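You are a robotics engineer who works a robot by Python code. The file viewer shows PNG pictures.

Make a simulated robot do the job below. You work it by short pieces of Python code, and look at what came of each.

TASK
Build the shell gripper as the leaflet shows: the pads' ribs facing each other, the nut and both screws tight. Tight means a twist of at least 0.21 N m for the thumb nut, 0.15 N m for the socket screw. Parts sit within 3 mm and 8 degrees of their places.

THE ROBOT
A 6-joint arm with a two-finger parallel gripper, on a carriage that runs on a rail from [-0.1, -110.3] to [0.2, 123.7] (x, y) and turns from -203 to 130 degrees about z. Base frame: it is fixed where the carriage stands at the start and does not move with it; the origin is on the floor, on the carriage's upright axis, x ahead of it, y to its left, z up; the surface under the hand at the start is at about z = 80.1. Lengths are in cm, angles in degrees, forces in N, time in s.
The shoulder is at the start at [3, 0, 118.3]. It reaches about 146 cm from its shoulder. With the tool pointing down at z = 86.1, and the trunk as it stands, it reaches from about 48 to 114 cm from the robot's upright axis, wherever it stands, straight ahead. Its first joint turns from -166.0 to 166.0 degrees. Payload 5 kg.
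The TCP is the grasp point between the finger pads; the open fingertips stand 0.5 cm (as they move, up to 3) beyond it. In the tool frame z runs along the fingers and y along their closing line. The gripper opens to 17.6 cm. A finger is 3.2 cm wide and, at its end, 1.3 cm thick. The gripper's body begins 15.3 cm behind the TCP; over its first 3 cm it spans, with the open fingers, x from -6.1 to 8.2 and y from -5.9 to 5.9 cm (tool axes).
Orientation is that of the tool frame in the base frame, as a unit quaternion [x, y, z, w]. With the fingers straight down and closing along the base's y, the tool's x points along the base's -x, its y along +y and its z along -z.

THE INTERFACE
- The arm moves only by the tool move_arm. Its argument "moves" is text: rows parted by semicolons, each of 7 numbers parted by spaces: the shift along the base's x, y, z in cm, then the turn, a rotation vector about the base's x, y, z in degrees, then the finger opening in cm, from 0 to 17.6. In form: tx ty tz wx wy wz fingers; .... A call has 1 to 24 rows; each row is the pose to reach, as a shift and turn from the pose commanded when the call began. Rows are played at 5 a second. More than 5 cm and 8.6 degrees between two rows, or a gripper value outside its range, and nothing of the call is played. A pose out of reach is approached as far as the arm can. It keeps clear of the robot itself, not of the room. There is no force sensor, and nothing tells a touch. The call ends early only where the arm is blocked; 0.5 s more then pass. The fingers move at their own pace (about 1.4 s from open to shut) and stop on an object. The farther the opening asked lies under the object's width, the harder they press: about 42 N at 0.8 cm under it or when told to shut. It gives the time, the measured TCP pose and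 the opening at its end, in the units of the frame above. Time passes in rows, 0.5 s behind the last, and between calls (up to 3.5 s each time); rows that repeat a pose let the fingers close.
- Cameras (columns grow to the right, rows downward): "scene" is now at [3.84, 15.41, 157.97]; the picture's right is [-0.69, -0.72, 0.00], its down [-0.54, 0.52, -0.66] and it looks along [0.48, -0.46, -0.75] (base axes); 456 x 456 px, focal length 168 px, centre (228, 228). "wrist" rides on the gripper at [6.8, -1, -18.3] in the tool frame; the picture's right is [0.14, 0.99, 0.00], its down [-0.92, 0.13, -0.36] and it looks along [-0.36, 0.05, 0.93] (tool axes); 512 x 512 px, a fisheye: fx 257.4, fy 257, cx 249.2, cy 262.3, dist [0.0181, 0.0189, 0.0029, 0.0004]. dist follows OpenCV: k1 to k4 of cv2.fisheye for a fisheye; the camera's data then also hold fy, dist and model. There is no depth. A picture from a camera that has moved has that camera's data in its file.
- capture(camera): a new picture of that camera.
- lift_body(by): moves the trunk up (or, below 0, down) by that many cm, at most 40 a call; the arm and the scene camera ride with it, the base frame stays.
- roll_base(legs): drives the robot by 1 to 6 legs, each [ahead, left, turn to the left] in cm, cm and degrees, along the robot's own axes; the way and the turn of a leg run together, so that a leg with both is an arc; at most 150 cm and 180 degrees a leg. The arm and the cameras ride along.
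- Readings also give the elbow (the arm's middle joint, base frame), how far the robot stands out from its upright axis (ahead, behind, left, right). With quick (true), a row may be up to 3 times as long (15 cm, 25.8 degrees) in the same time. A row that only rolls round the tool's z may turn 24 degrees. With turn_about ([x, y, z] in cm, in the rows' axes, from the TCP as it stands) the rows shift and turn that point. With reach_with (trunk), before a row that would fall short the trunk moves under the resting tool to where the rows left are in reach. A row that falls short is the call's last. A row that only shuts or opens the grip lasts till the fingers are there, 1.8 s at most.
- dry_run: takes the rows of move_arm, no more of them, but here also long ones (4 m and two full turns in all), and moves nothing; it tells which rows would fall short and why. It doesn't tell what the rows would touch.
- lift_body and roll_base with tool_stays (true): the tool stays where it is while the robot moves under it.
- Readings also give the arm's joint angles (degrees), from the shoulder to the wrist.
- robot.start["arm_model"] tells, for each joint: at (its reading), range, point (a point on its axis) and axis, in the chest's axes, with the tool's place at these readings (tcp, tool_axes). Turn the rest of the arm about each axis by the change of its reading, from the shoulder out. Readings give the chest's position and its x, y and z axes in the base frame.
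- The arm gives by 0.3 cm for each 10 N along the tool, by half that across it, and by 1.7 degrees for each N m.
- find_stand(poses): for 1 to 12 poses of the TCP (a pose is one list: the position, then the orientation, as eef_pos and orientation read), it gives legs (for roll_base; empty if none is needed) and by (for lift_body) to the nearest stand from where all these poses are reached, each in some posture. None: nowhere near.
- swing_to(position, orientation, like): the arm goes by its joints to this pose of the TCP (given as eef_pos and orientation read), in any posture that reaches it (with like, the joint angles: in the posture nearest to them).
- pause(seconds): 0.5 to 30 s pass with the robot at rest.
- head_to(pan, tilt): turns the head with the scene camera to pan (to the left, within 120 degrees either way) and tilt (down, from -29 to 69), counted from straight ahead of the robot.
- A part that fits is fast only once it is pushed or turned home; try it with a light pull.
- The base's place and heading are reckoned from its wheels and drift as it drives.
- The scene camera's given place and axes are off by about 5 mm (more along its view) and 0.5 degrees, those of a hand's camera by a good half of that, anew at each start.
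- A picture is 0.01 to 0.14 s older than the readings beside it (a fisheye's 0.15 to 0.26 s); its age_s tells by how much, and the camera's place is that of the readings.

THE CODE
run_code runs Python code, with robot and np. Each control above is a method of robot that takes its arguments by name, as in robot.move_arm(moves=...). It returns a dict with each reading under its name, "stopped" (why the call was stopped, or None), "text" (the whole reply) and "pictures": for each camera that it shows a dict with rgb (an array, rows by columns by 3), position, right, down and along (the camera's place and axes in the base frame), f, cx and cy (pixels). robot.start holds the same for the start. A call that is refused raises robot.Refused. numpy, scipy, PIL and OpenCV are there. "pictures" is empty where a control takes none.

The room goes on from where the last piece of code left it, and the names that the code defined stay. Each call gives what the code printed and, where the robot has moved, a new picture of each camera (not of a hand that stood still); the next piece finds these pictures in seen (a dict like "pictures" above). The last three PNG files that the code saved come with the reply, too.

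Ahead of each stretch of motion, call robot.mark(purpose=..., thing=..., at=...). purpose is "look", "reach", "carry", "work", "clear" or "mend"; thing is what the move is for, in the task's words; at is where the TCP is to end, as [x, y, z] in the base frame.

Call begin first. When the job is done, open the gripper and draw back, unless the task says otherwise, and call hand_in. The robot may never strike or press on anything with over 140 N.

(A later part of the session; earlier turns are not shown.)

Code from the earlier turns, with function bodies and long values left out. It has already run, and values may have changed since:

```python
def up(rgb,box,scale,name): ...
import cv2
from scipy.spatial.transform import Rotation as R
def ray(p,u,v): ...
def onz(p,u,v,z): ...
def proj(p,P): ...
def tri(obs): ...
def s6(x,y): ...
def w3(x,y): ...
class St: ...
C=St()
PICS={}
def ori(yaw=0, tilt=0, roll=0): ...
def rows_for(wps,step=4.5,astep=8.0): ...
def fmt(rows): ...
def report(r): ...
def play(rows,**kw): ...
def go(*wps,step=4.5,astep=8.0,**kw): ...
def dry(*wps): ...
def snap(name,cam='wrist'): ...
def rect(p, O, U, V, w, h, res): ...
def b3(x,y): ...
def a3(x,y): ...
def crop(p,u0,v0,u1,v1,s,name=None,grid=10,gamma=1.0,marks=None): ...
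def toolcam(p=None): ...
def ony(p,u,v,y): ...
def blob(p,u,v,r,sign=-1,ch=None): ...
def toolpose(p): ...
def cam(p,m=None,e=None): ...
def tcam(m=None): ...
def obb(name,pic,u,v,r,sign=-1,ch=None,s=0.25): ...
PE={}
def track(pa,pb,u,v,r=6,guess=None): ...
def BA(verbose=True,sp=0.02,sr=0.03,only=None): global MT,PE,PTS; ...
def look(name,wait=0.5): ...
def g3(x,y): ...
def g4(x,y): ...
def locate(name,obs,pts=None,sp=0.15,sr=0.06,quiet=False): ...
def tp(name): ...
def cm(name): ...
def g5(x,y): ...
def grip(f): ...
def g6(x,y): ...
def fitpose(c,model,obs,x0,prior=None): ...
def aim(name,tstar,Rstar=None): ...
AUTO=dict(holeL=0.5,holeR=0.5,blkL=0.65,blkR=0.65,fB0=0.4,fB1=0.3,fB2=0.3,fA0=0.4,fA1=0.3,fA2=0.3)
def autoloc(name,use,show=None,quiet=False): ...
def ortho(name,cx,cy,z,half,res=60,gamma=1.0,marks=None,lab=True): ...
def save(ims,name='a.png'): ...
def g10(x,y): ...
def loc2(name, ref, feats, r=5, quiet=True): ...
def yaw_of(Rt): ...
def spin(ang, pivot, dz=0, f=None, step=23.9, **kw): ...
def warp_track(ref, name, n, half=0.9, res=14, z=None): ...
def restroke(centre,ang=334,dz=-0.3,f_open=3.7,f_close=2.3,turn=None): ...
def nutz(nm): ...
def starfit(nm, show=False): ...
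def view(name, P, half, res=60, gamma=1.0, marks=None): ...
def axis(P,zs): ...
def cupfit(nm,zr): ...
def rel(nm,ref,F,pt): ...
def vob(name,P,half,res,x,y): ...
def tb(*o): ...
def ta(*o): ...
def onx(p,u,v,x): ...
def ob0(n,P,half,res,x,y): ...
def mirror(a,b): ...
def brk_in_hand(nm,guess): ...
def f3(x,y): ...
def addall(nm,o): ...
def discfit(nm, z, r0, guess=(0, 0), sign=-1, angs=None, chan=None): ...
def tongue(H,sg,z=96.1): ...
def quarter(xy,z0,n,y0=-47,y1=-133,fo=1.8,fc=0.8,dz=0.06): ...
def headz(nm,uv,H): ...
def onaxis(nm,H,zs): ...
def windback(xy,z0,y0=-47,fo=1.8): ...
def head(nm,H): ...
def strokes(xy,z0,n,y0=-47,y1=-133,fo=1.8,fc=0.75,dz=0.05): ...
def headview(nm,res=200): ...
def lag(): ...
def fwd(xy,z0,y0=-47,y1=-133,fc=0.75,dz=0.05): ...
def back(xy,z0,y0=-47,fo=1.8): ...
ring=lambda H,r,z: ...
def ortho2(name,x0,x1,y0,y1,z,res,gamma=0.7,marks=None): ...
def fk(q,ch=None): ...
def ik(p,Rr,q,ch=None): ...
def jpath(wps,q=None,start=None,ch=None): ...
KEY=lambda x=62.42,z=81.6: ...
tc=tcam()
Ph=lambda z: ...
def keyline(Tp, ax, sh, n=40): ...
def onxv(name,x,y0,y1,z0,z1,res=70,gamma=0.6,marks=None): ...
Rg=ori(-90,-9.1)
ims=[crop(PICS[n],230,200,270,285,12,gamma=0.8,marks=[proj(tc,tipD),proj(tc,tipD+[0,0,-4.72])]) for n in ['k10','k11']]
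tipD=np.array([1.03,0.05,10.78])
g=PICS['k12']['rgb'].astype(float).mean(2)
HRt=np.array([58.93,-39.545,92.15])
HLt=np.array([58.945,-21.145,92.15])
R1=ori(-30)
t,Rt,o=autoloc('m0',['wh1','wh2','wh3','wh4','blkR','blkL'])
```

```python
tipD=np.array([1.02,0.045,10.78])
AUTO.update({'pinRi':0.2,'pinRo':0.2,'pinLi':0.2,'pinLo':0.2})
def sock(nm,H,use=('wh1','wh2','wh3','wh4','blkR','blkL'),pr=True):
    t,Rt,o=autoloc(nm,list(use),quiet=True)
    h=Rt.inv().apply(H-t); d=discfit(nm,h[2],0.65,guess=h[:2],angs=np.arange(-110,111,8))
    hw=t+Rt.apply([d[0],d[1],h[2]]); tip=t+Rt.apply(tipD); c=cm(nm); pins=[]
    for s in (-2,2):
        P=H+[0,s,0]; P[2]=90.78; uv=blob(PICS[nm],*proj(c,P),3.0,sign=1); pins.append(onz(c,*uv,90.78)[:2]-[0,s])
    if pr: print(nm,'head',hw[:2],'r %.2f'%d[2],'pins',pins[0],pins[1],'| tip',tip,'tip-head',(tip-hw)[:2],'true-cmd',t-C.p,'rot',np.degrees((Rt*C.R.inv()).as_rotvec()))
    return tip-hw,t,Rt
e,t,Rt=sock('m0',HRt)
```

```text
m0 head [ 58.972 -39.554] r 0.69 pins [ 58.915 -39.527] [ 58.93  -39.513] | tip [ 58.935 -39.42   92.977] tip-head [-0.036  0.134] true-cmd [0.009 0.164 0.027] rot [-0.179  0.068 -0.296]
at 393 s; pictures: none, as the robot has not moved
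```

```python
robot.mark(purpose='work',thing='socket screw',at=(HRt-[0,0,.4]-R1.apply(tipD)).tolist())
b=C.p+[0.01,-0.12,0]
go((b+[0,0,-0.55],None,None,1),(b+[0,0,-0.8],),(b+[0,0,-1.1],))
look('m1'); e,t,Rt=sock('m1',HRt)
save([crop(PICS[n],222,190,277,285,12,gamma=1.0,marks=[proj(tc,tipD),proj(cm(n),HRt)]) for n in ['m0','m1']],'a.png')
```

```text
t 394.1 pos [59.64, -40.18, 102.94] err [-0.167  0.043  0.31 ] rot err [-0.14  -0.081 -0.269] gap 0.62 J [35.3, 31.7, 0.0, 111.7, -0.2, 36.6, -4.9] stopped None
m1 tool [ 59.852 -40.172 102.876] -cmd [0.045 0.052 0.246] read-tool [-0.232 -0.038  0.074] rot [-0.011 -0.136 -0.261] gap 0.62 J [35.3, 31.7, 0.0, 111.7, 0.1, 36.6, -5.2]
m1 head [ 58.933 -39.546] r 0.67 pins [ 58.89  -39.522] [ 58.892 -39.525] | tip [ 58.908 -39.565  92.087] tip-head [-0.025 -0.019] true-cmd [-0.065  0.106  0.239] rot [-0.007 -0.127 -0.285]
at 395 s; pictures: scene, wrist, a.png
```

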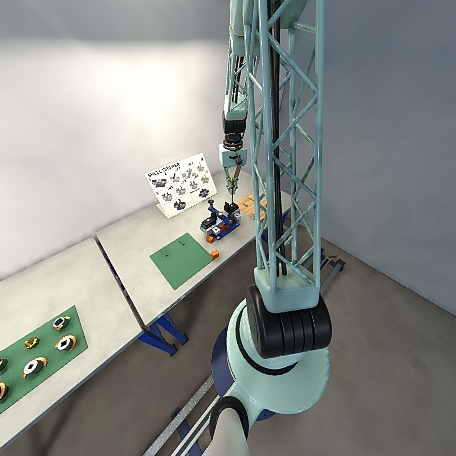

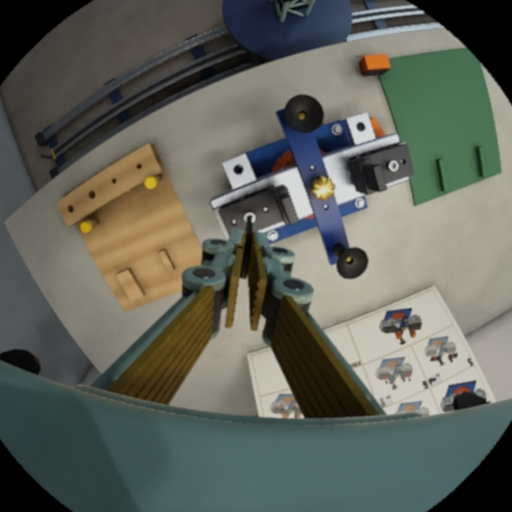

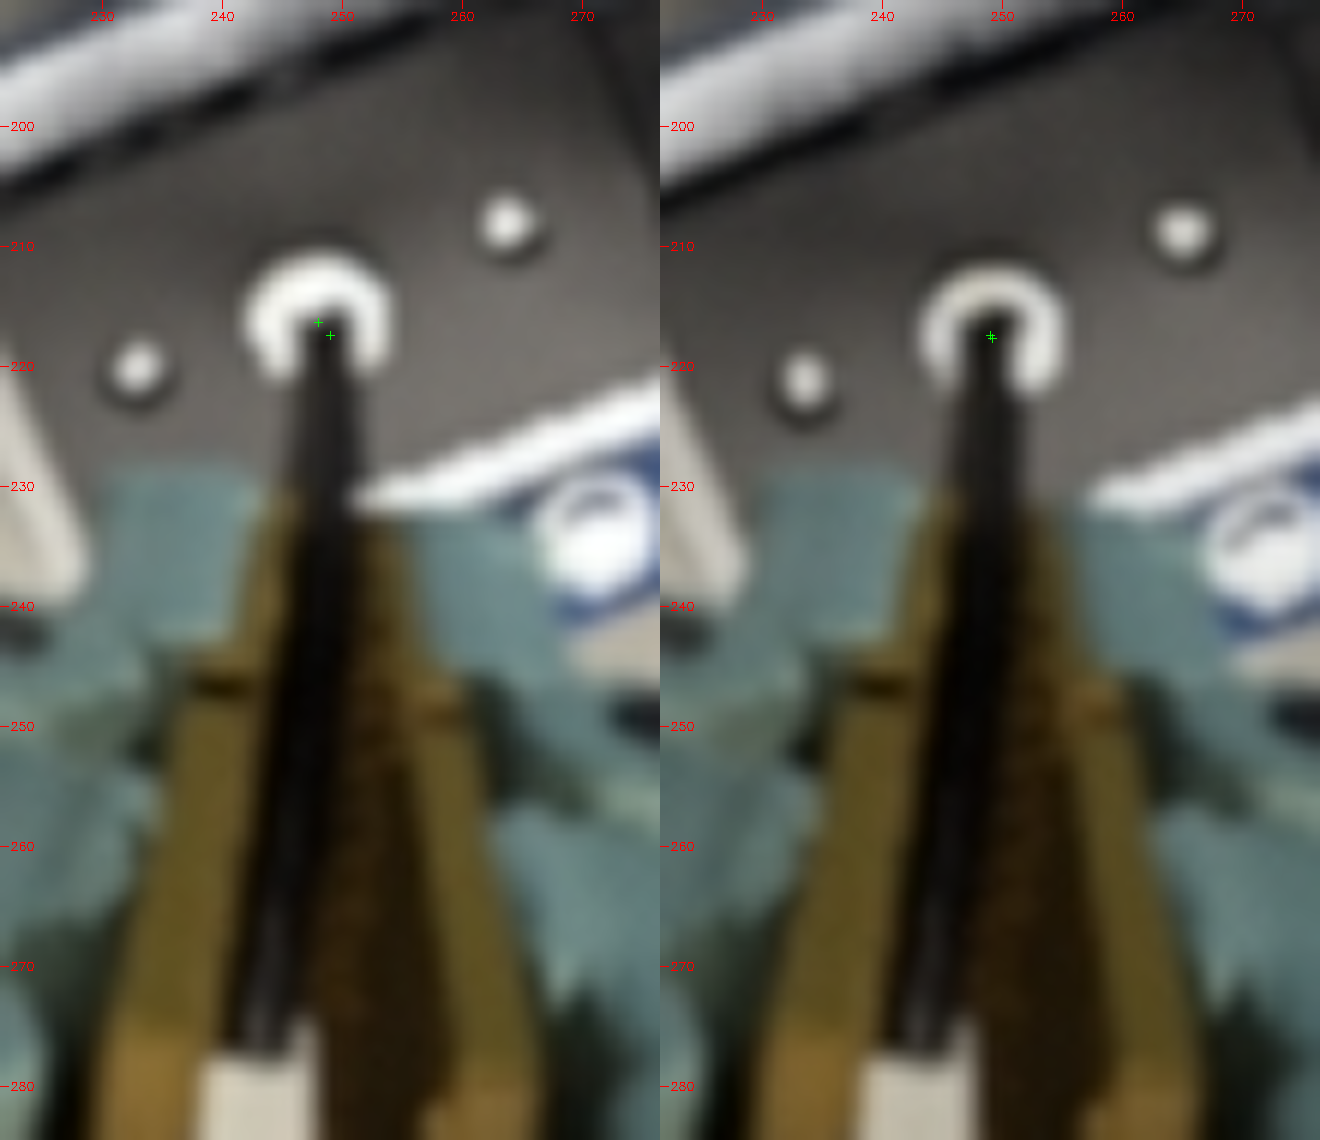

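```python
def jlook(nm,H,use=('wh1','wh2','wh3','wh4','blkR','blkL'),wait=0.5):
    r=robot.pause(seconds=wait); C.last=r; snap(nm)
    t,Rt,o=autoloc(nm,list(use),quiet=True); tip=t+Rt.apply(tipD); rot=np.degrees((Rt*C.R.inv()).as_rotvec())
    rr=np.degrees((R.from_quat(r['orientation'])*C.R.inv()).as_rotvec())
    print(nm,'yaw %.1f'%yaw_of(C.R),'tip-H',tip-H,'dz %.2f'%(t-C.p)[2],'read dz %.2f'%(r['eef_pos'][2]-C.p[2]),'rot',rot,'read %.2f'%rr[2],'gap',r['finger_gap'],'n',len(o))
    return tip-H,(t-C.p)[2],rot[2]
import io,contextlib
def q(fn,*a,**k):
    with contextlib.redirect_stdout(io.StringIO()): return fn(*a,**k)
USE=('wh2','wh3','wh4','blkR','blkL')
for i in range(4):
    q(spin,-9,tipD,step=3.0)
    d,dz,lg=jlook('m%d'%(2+i),HRt,USE)
    if d[2]<-0.2 or lg>0.35 or np.hypot(*d[:2])>0.12: break
n='m%d'%(2+i)
save([crop(PICS[n],222,190,277,285,12,gamma=1.0,marks=[proj(tc,tipD),proj(cm(n),HRt)]) for n in ['m1',n]],'a.png')
```

```text
m2 yaw -39.0 tip-H [ 0.002 -0.048 -0.064] dz 0.23 read dz 0.33 rot [ 0.231 -0.094  0.084] read 0.21 gap 0.62 n 5
m3 yaw -48.0 tip-H [-0.005 -0.063 -0.067] dz 0.23 read dz 0.33 rot [0.222 0.039 0.043] read 0.10 gap 0.62 n 5
m4 yaw -57.0 tip-H [ 0.001 -0.001 -0.105] dz 0.19 read dz 0.23 rot [ 0.253  0.165 -0.05 ] read 0.03 gap 0.62 n 5
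m5 yaw -66.0 tip-H [-0.05  -0.067 -0.294] dz 0.00 read dz -0.02 rot [ 0.159  0.06  -0.025] read 0.08 gap 0.62 n 5
at 400 s; pictures: scene, wrist, a.png
```

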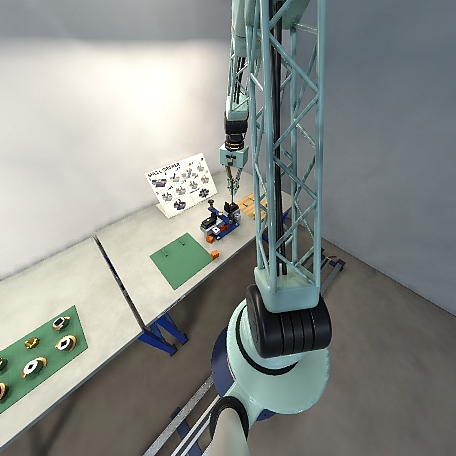

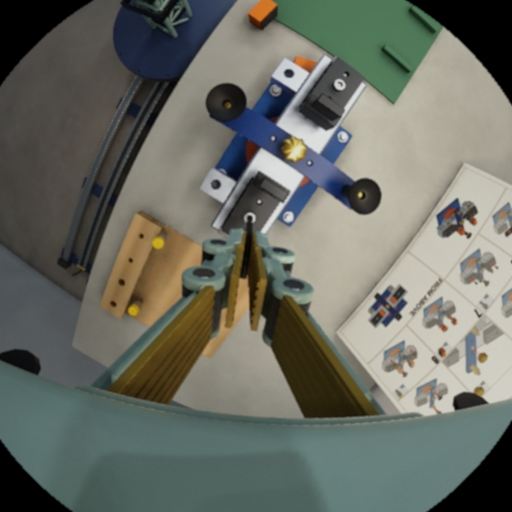

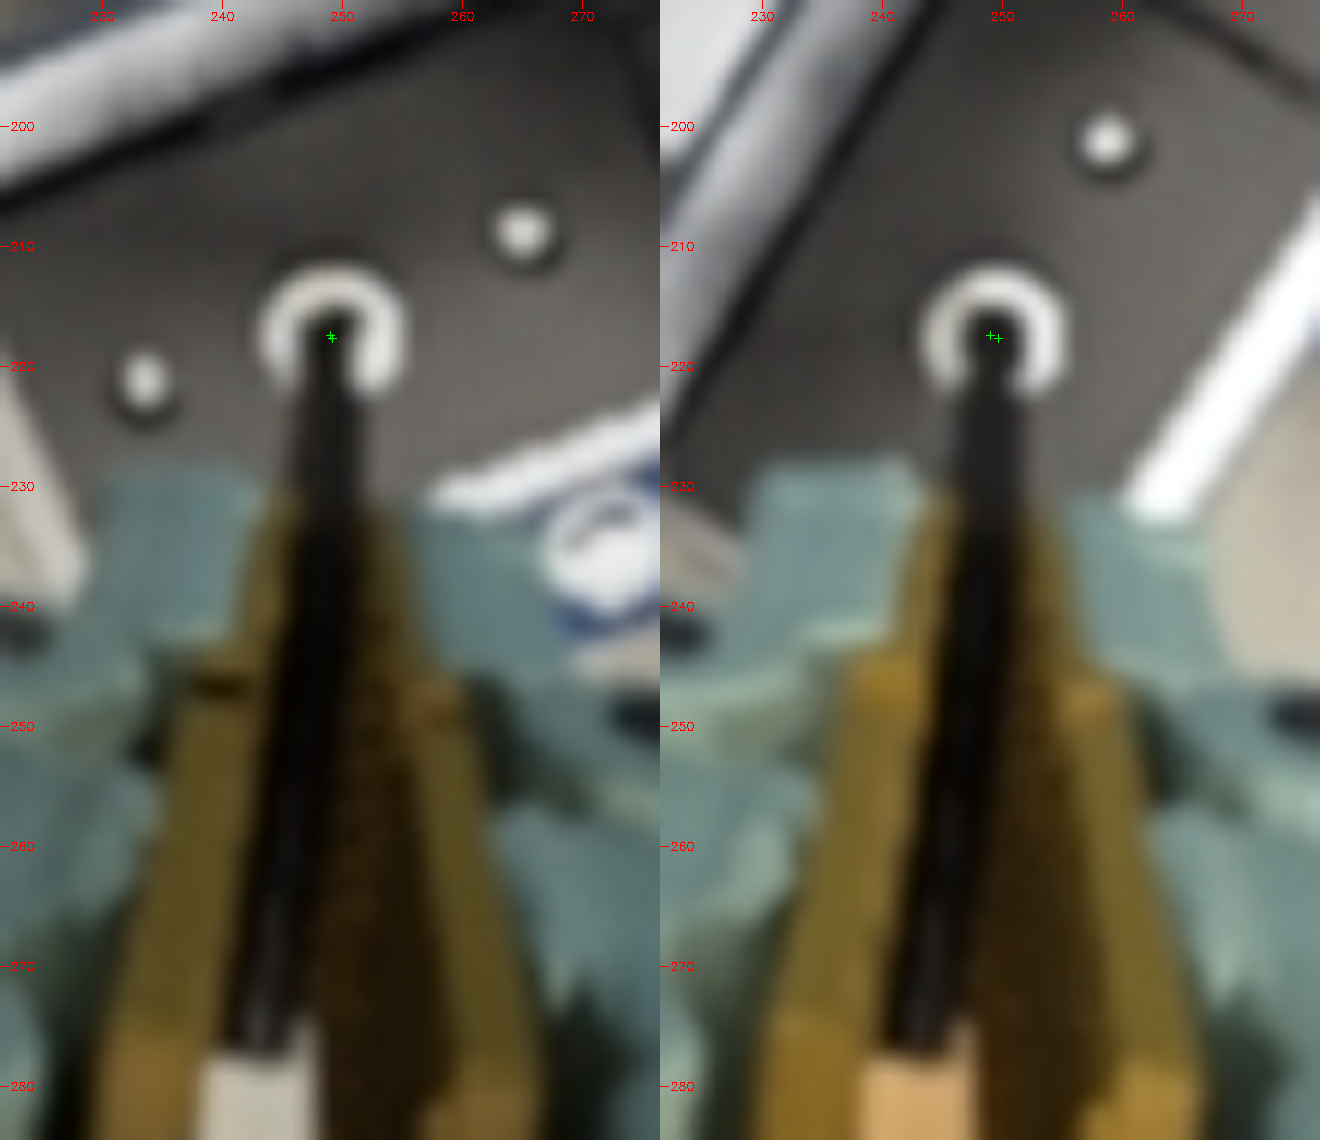

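```python
q(go,(C.p+[0.02,0.03,-0.35],None,None,0.2))
d,dz,lg=jlook('m6',HRt,USE); NM=7
for i in range(4):
    q(spin,-6,tipD,step=3.0)
    d,dz,lg=jlook('m%d'%NM,HRt,USE); NM+=1
    if lg>0.3 or np.hypot(*d[:2])>0.15: break
n='m%d'%(NM-1)
save([crop(PICS[n],222,190,277,285,12,gamma=0.8,marks=[proj(tc,tipD),proj(cm(n),HRt)]) for n in ['m6',n]],'a.png')
```

```text
m6 yaw -66.0 tip-H [-0.052 -0.013 -0.562] dz 0.09 read dz 0.12 rot [-0.079  0.14   0.029] read 0.08 gap 0.62 n 5
m7 yaw -72.0 tip-H [-0.003 -0.017 -0.533] dz 0.11 read dz 0.11 rot [ 0.2   -0.008  0.635] read 0.55 gap 0.62 n 5
at 403 s; pictures: scene, wrist, a.png
```

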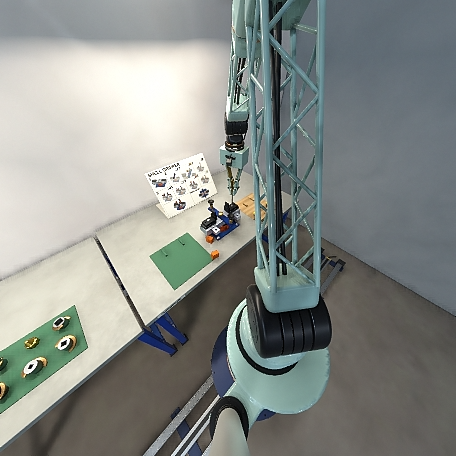

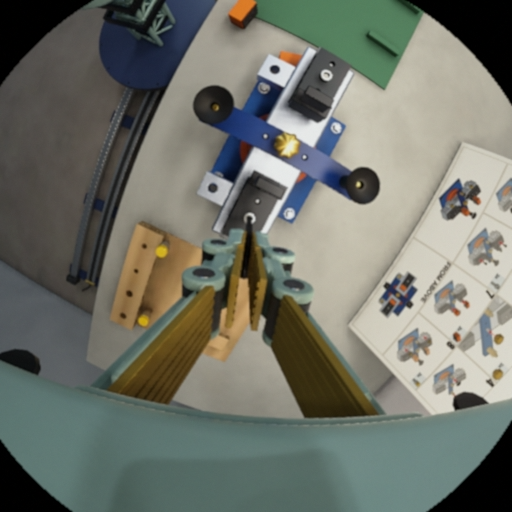

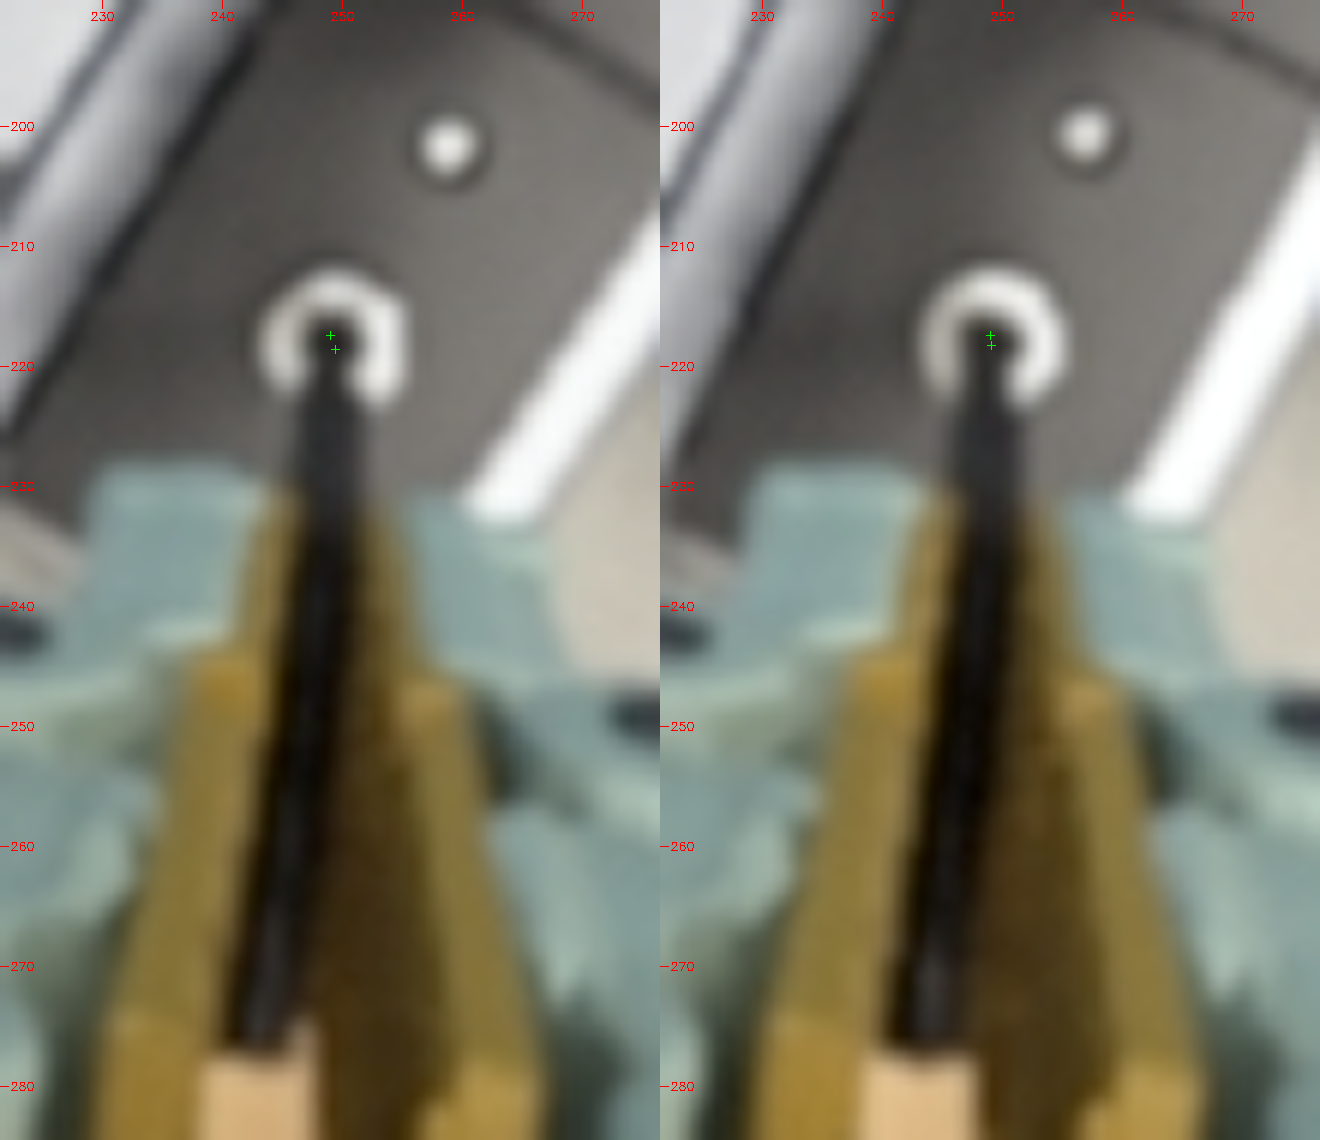

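```python
q(spin,-2,tipD,step=2.0)
d,dz,lg=jlook('m8',HRt,USE,wait=0.8)
save([crop(PICS[n],222,190,277,285,12,gamma=0.8) for n in ['m7','m8']],'a.png')
```

```text
m8 yaw -74.0 tip-H [ 0.001 -0.013 -0.546] dz 0.10 read dz 0.11 rot [0.186 0.057 0.691] read 0.67 gap 0.62 n 5
at 404 s; pictures: scene, wrist, a.png
```

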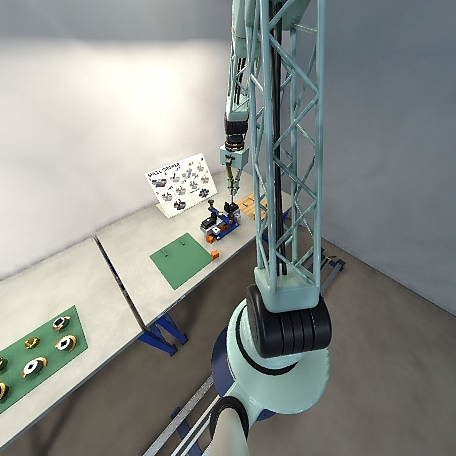

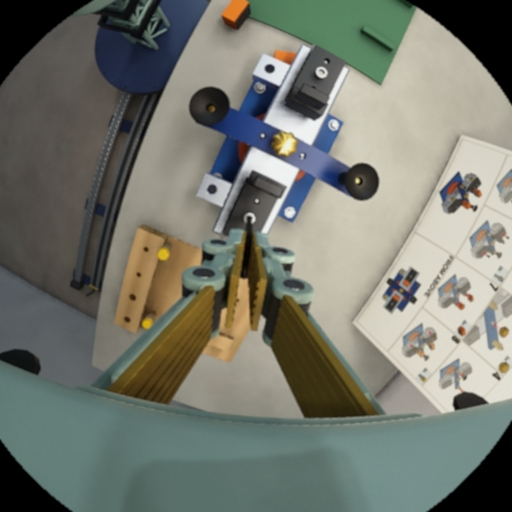

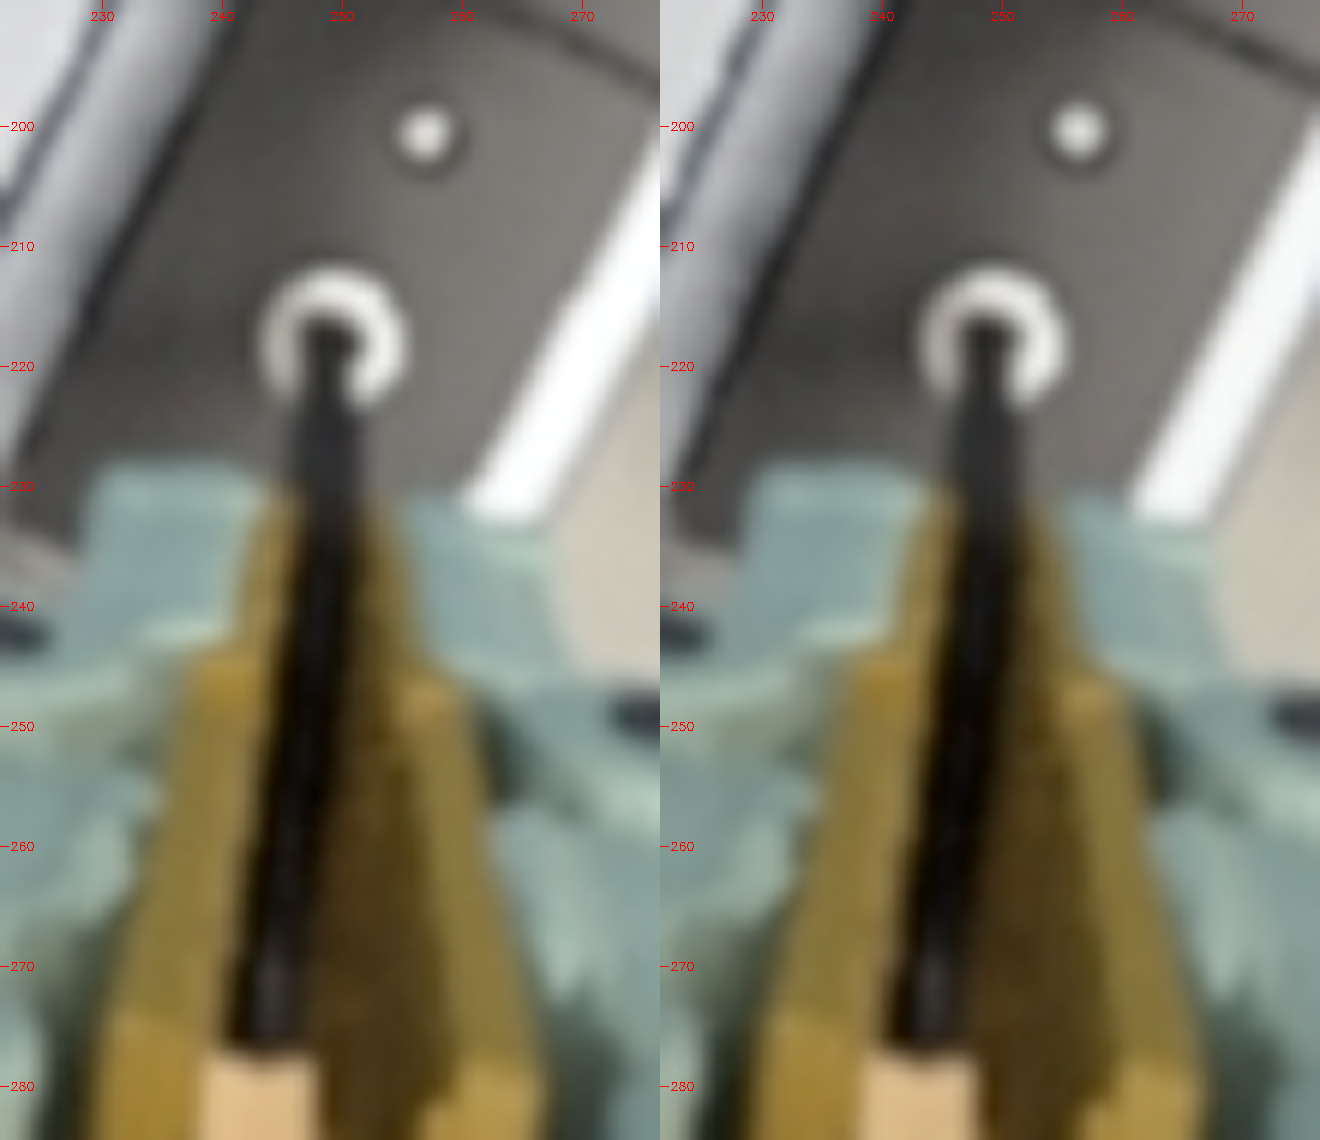

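```python
robot.mark(purpose='carry',thing='hex key',at=(HLt+[0,0,.8]-R1.apply(tipD)).tolist())
def tipat(P,Rr): return np.array(P,float)-Rr.apply(tipD)
P0=C.p+C.R.apply(tipD); Ru=ori(-72)
go((tipat(P0,Ru),Ru),(tipat(P0+[0,0,.5],Ru),),(tipat(P0+[0,0,1.6],Ru),),(tipat(HRt+[0,0.3,4.6],ori(-66)),ori(-66)),(tipat(HRt+[0,3,5.8],ori(-60)),ori(-60)),
   (tipat(HLt+[0,-3,5.8],ori(-38)),ori(-38)),(tipat(HLt+[0,-0.3,4.4],ori(-32)),ori(-32)),(tipat(HLt+[0,-0.1,1.7],R1),R1),(tipat(HLt+[0,-0.1,.8],R1),))
look('q0'); USL=('wh4','blkR','blkL'); e,t,Rt=sock('q0',HLt,USL)
save([crop(PICS[n],222,190,277,285,12,gamma=1.0,marks=[proj(tc,tipD),proj(cm(n),H)]) for n,H in [('m0',HRt),('q0',HLt)]],'a.png')
```

```text
t 406.4 pos [59.81, -21.85, 103.62] err [ 0.004 -0.056 -0.11 ] rot err [-0.03  -0.111 -0.018] gap 0.62 J [21.0, 26.0, 0.0, 122.6, 0.1, 31.4, 8.9] stopped None
q0 tool [ 59.785 -21.614 103.55 ] -cmd [-0.021  0.18  -0.18 ] read-tool [ 0.015 -0.226  0.08 ] rot [-0.006  0.095 -0.12 ] gap 0.62 J [20.9, 26.0, 0.0, 122.6, 0.0, 31.5, 9.1]
q0 head [ 58.893 -21.153] r 0.66 pins [ 58.875 -21.169] [ 58.879 -21.162] | tip [ 58.887 -21.113  92.772] tip-head [-0.006  0.04 ] true-cmd [-0.041  0.132 -0.179] rot [-0.006  0.091 -0.076]
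at 407 s; pictures: scene, wrist, a.png
```

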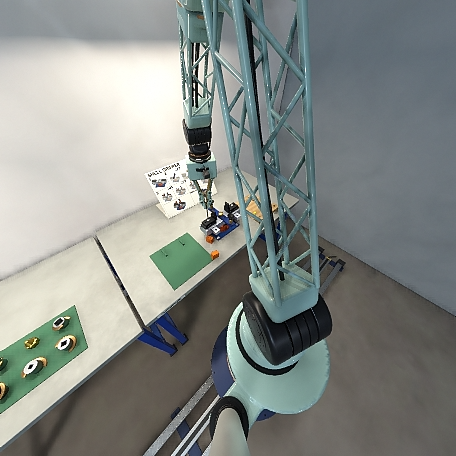

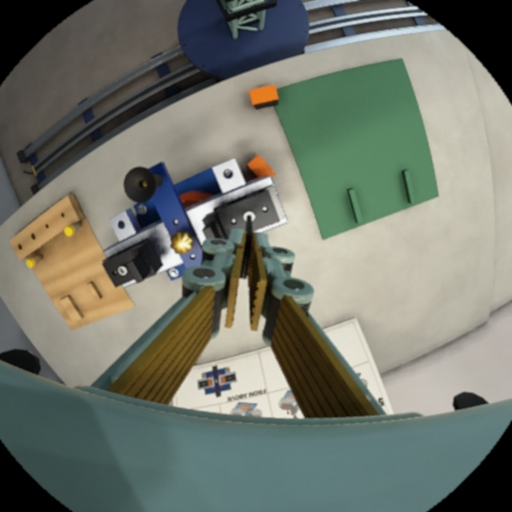

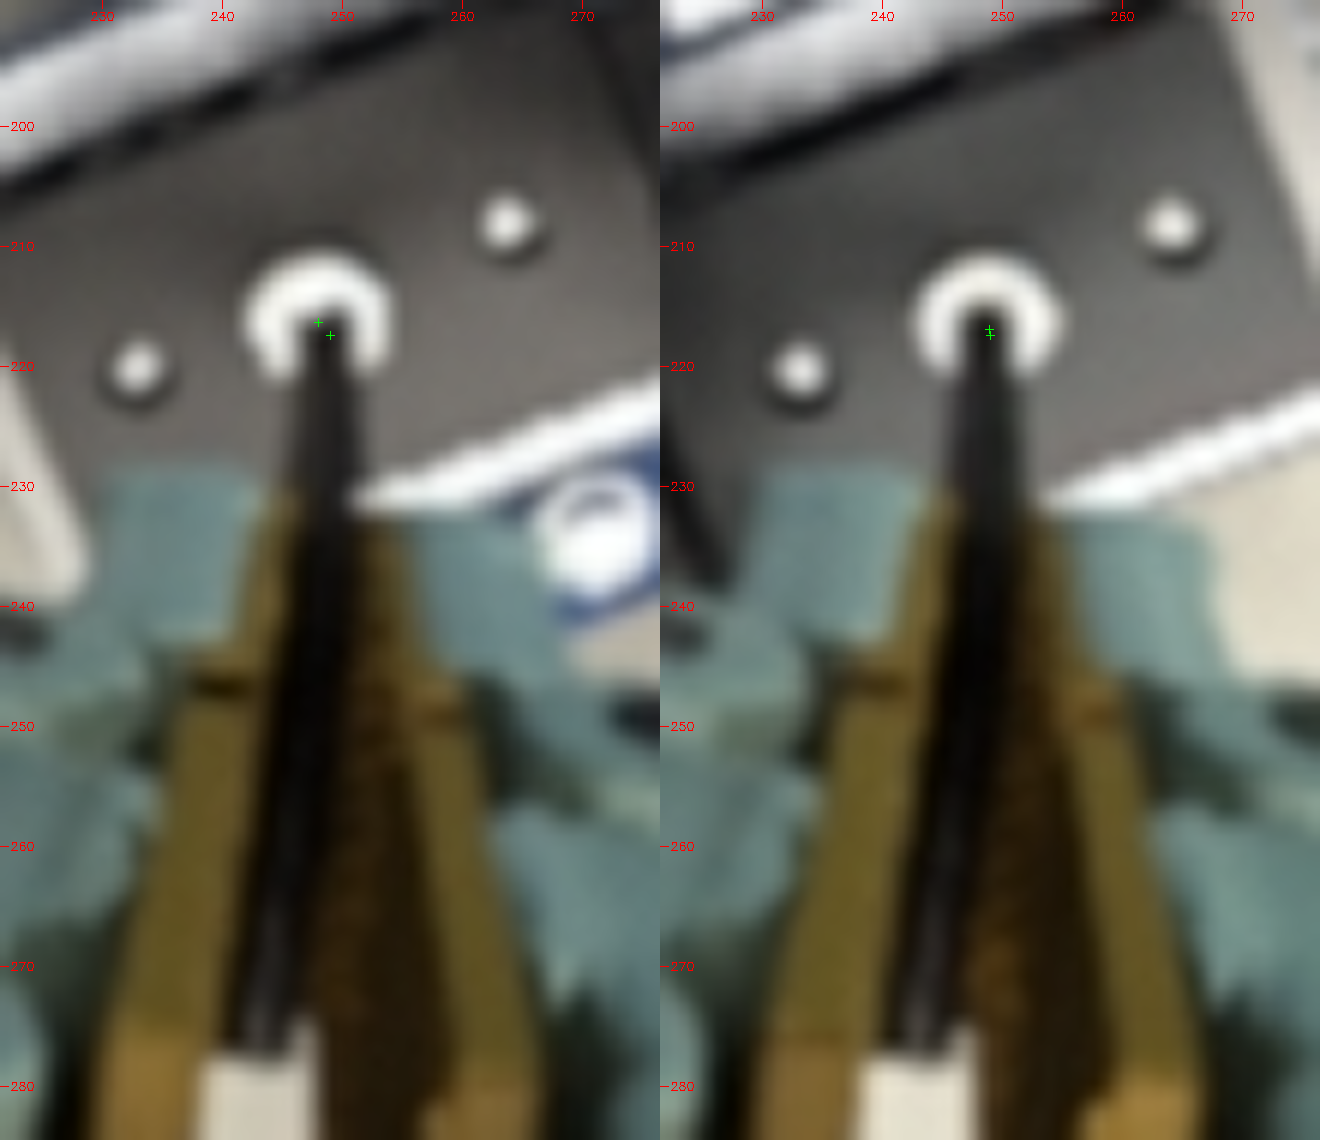

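```python
robot.mark(purpose='work',thing='socket screw',at=(HLt-[0,0,.5]-R1.apply(tipD)).tolist())
HLm=np.array([58.89,-21.16,92.15]); USL=('wh2','wh3','wh4','blkR','blkL')
b=C.p+[0.0,-0.03,0]
q(go,(b+[0,0,-0.5],None,None,1),(b+[0,0,-0.75],),(b+[0,0,-1.05],))
d,dz,lg=jlook('q1',HLm,USL); e,t,Rt=sock('q1',HLm,USL); NM=2
if d[2]>-0.2 and np.hypot(*e[:2])<0.1:
  for i in range(7):
    q(spin,-9,tipD,step=3.0)
    d,dz,lg=jlook('q%d'%NM,HLm,USL); NM+=1
    if d[2]<-0.17 or lg>0.35 or np.hypot(*d[:2])>0.14: break
n='q%d'%(NM-1)
save([crop(PICS[n],222,190,277,285,12,gamma=1.0,marks=[proj(tc,tipD),proj(cm(n),HLm)]) for n in ['q1',n]],'a.png')
```

```text
q1 yaw -30.0 tip-H [-0.081 -0.049 -0.043] dz 0.20 read dz 0.20 rot [ 0.16   0.157 -0.014] read 0.09 gap 0.62 n 5
q1 head [ 58.855 -21.175] r 0.66 pins [ 58.879 -21.169] [ 58.884 -21.174] | tip [ 58.809 -21.209  92.107] tip-head [-0.046 -0.034] true-cmd [-0.107  0.036  0.203] rot [ 0.16   0.157 -0.014]
q2 yaw -39.0 tip-H [-0.036 -0.109 -0.077] dz 0.17 read dz 0.17 rot [-0.036  0.126 -0.189] read -0.15 gap 0.62 n 5
q3 yaw -48.0 tip-H [-0.075 -0.07  -0.048] dz 0.21 read dz 0.24 rot [-0.302 -0.115  0.114] read 0.20 gap 0.62 n 5
q4 yaw -57.0 tip-H [-0.093 -0.085 -0.103] dz 0.15 read dz 0.15 rot [-0.102 -0.075 -0.011] read 0.03 gap 0.62 n 5
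q5 yaw -66.0 tip-H [-0.031 -0.107 -0.001] dz 0.25 read dz 0.31 rot [ 0.174 -0.068  0.049] read 0.24 gap 0.62 n 5
q6 yaw -75.0 tip-H [0.136 0.052 0.216] dz 0.46 read dz 0.27 rot [ 0.132 -0.099 -0.079] read -0.05 gap 0.62 n 5
at 415 s; pictures: scene, wrist, a.png
```

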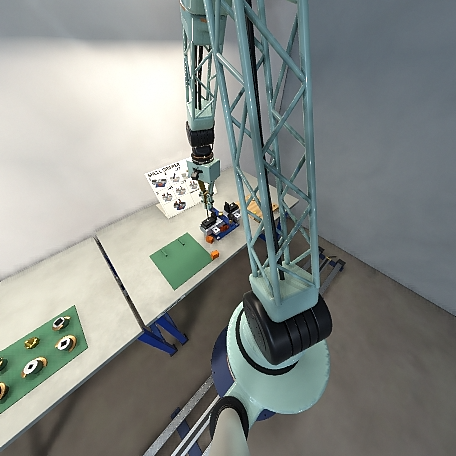

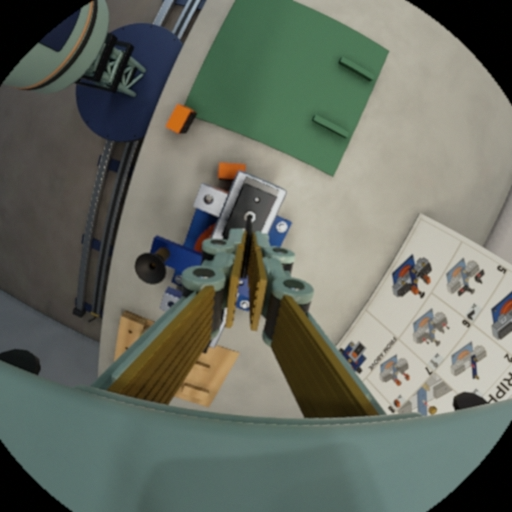

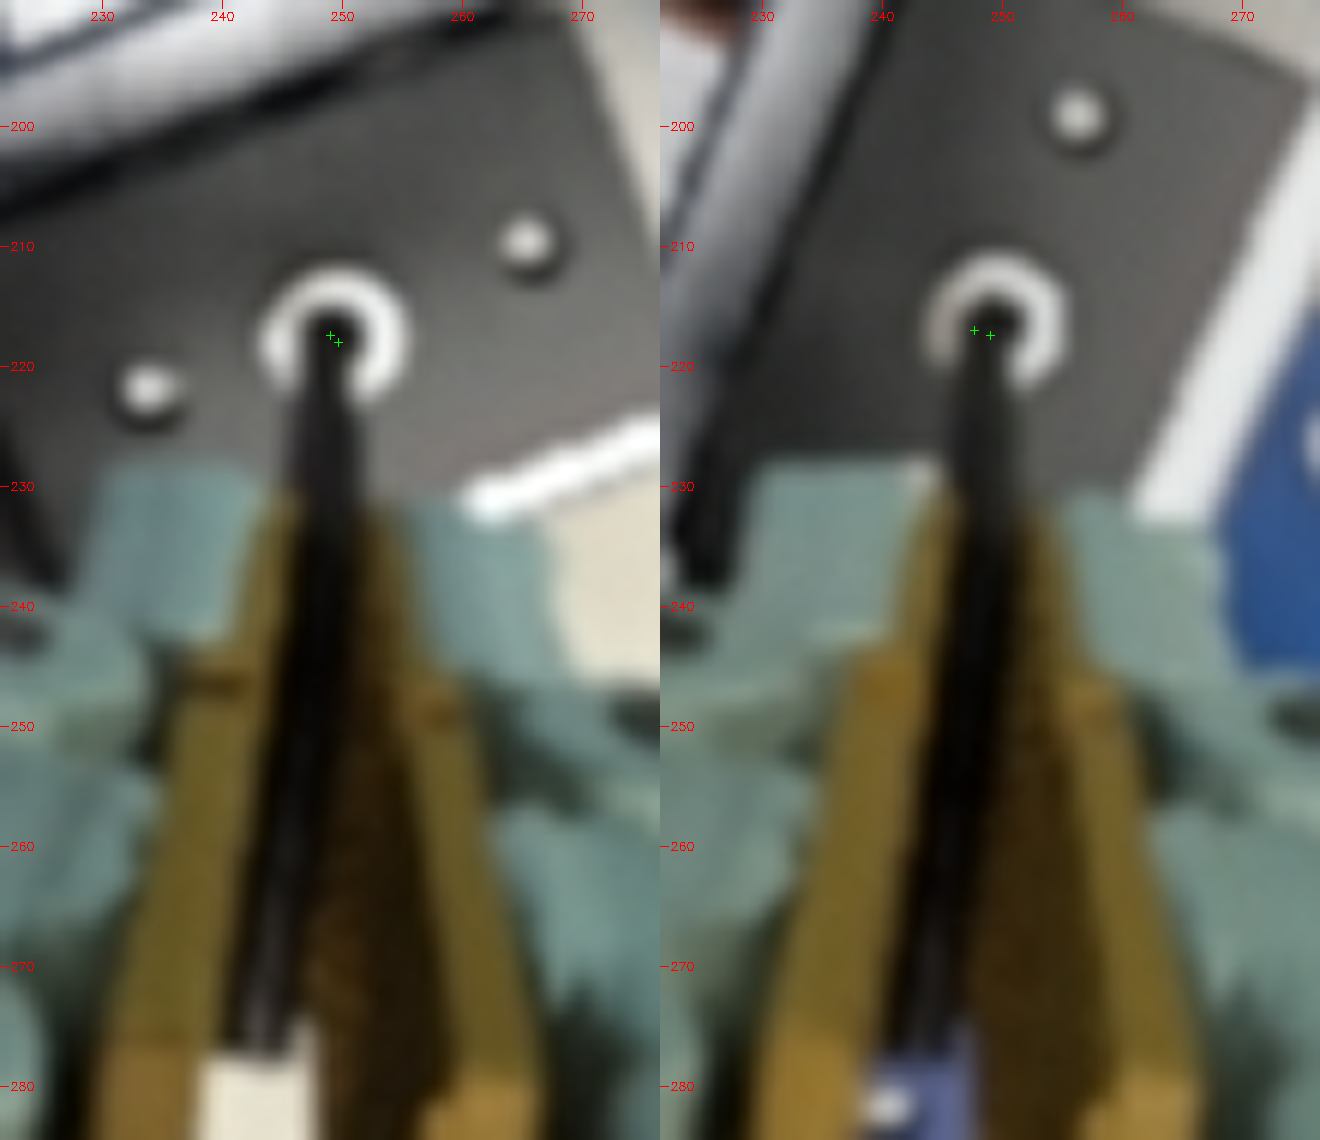

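```python
GM=np.array([[0,345],[90,382],[183,290],[180,268],[198,238],[228,224],[270,226],[298,248],[316,282],[314,305],[385,410],[512,385],[512,512],[0,512]],np.float32)
def visible(uv,m=6): return cv2.pointPolygonTest(GM,(float(uv[0]),float(uv[1])),True)<-m and min(uv)>12 and max(uv)<500 and np.hypot(uv[0]-249,uv[1]-262)<290
def off(nm):
    d=discfit(nm,10.75,0.65,guess=tipD[:2],angs=np.arange(-125,126,8)); t,Rt=toolpose(PICS[nm])
    e=tipD[:2]-d[:2]; return e,Rt.apply([*e,0])[:2]
for n in ['m1','m2','m3','m4','m5','m6','m7','q1','q2','q3','q4','q5','q6']:
    c=cam(PICS[n]); print(n,*off(n),[k for k in USL if not visible(proj(c,PTS[k]))], 'raw z %.2f %.2f'%(toolpose(PICS[n])[0][2],PICS[n]['tcp'][2]))
save([[crop(PICS[n],238,206,260,230,14,gamma=1.0,marks=[proj(tc,tipD)]) for n in r] for r in [['m1','m2','m3','m4','m5'],['q2','q3','q4','q5','q6']]],'a.png')
```

```text
m1 [ 0.014 -0.033] [-0.029 -0.021] [] raw z 102.88 102.95
m2 [ 0.009 -0.035] [-0.029 -0.021] [] raw z 102.90 102.96
m3 [-0.057 -0.035] [ 0.012 -0.065] [] raw z 102.88 102.96
m4 [ 0.016 -0.006] [-0.014  0.01 ] [] raw z 102.85 102.86
m5 [ 0.024 -0.051] [-0.057  0.002] [] raw z 102.57 102.61
m6 [ 0.081 -0.064] [-0.091  0.048] [] raw z 102.36 102.40
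m7 [ 0.059 -0.03 ] [-0.047  0.047] [] raw z 102.35 102.39
q1 [ 0.029 -0.056] [-0.054 -0.034] [] raw z 102.90 102.88
q2 [ 0.005 -0.111] [-0.074 -0.083] [] raw z 102.82 102.85
q3 [-0.006 -0.097] [-0.068 -0.069] [] raw z 102.88 102.92
q4 [-0.046 -0.124] [-0.079 -0.106] [] raw z 102.84 102.83
q5 [-0.083 -0.124] [-0.08  -0.126] [] raw z 102.87 102.99
q6 [-0.104 -0.042] [-0.014 -0.111] ['wh2', 'wh3', 'blkR'] raw z 102.96 102.95
at 415 s; pictures: a.png
```

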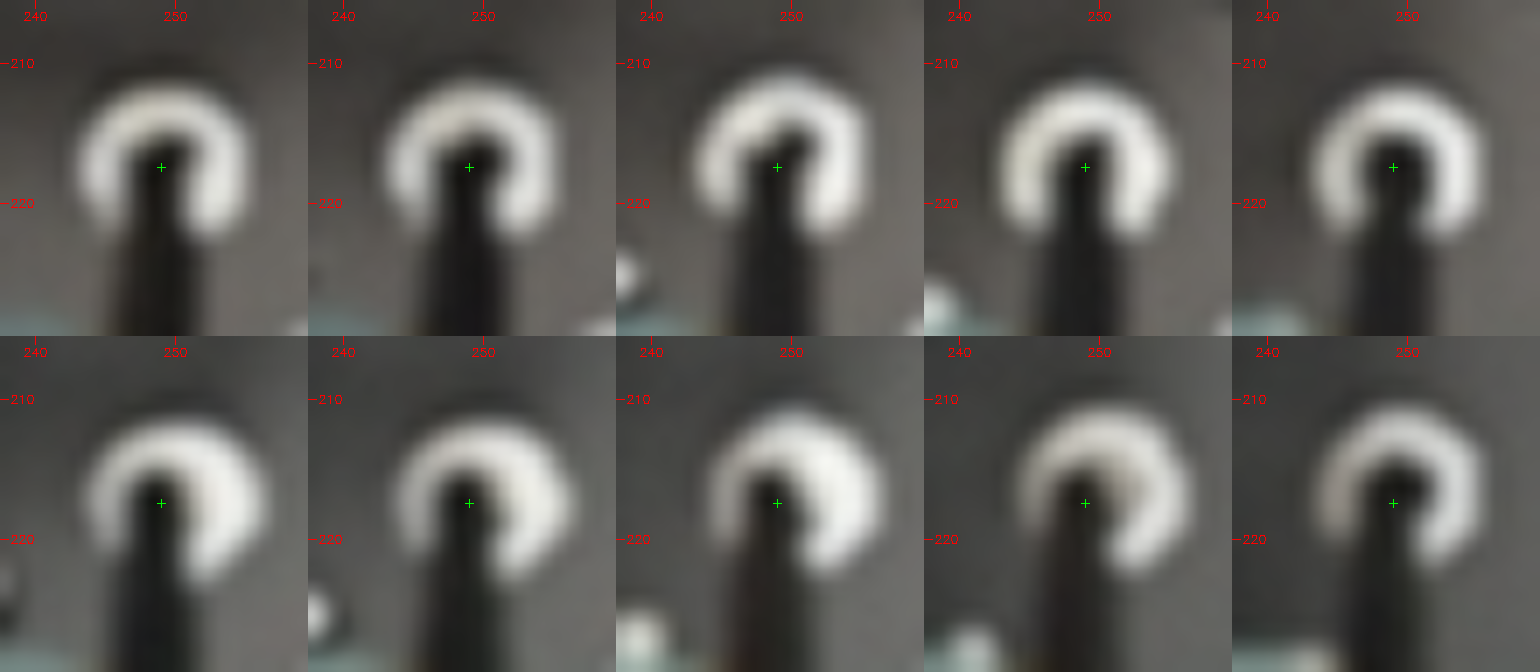

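```python
REF=np.array([0.02,-0.045])
def jl2(nm,wait=0.5):
    r=robot.pause(seconds=wait); C.last=r; p=snap(nm); t,Rt=toolpose(p)
    e,_=off(nm); w=Rt.apply([*(e-REF),0])[:2]; rot=np.degrees((Rt*C.R.inv()).as_rotvec())
    rr=np.degrees((R.from_quat(r['orientation'])*C.R.inv()).as_rotvec()); z=(t[2]+r['eef_pos'][2])/2
    print(nm,'yaw %.1f'%yaw_of(C.R),'off',w,'tipz-head %.2f'%(z-10.78-92.15),'dz %.2f %.2f'%(t[2]-C.p[2],r['eef_pos'][2]-C.p[2]),'lag %.2f %.2f'%(rot[2],rr[2]),'gap',r['finger_gap'])
    return w,z-10.78-92.15,(rot[2]+rr[2])/2
def turn(ang,sh=(0,0,0),n=3):
    P=C.p+C.R.apply(tipD); rows=[]
    for i in range(1,n+1):
        Rr=R.from_euler('z',ang*i/n,degrees=True)*C.R; rows.append((P+np.array(sh)-Rr.apply(tipD),Rr,C.f))
    q(play,rows)
sh=np.array([0.015,0.11,0]); NM=7
for i in range(7):
    turn(-9,sh)
    w,z,lg=jl2('q%d'%NM); NM+=1
    if z<-0.16 or lg>0.35: break
    sh=np.r_[-0.6*w,0]
n='q%d'%(NM-1)
save([crop(PICS[n],222,190,277,285,12,gamma=1.0,marks=[proj(tc,tipD)]) for n in ['q7',n]],'a.png')
```

```text
q7 yaw -84.0 off [0.008 0.003] tipz-head -0.01 dz 0.19 0.28 lag 0.13 0.16 gap 0.62
q8 yaw -93.0 off [0.008 0.013] tipz-head -0.03 dz 0.27 0.17 lag -0.06 -0.08 gap 0.62
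q9 yaw -102.0 off [ 0.029 -0.009] tipz-head -0.06 dz 0.18 0.20 lag -0.15 -0.18 gap 0.62
q10 yaw -111.0 off [ 0.024 -0.014] tipz-head -0.02 dz 0.22 0.25 lag 0.05 0.06 gap 0.62
q11 yaw -120.0 off [-0.001 -0.09 ] tipz-head -0.08 dz 0.09 0.25 lag -0.16 -0.10 gap 0.62
q12 yaw -129.0 off [-0.012 -0.091] tipz-head -0.10 dz 0.13 0.18 lag 0.14 0.18 gap 0.62
q13 yaw -138.0 off [-0.075 -0.036] tipz-head -0.04 dz 0.27 0.15 lag -0.17 -0.06 gap 0.62
at 425 s; pictures: scene, wrist, a.png
```

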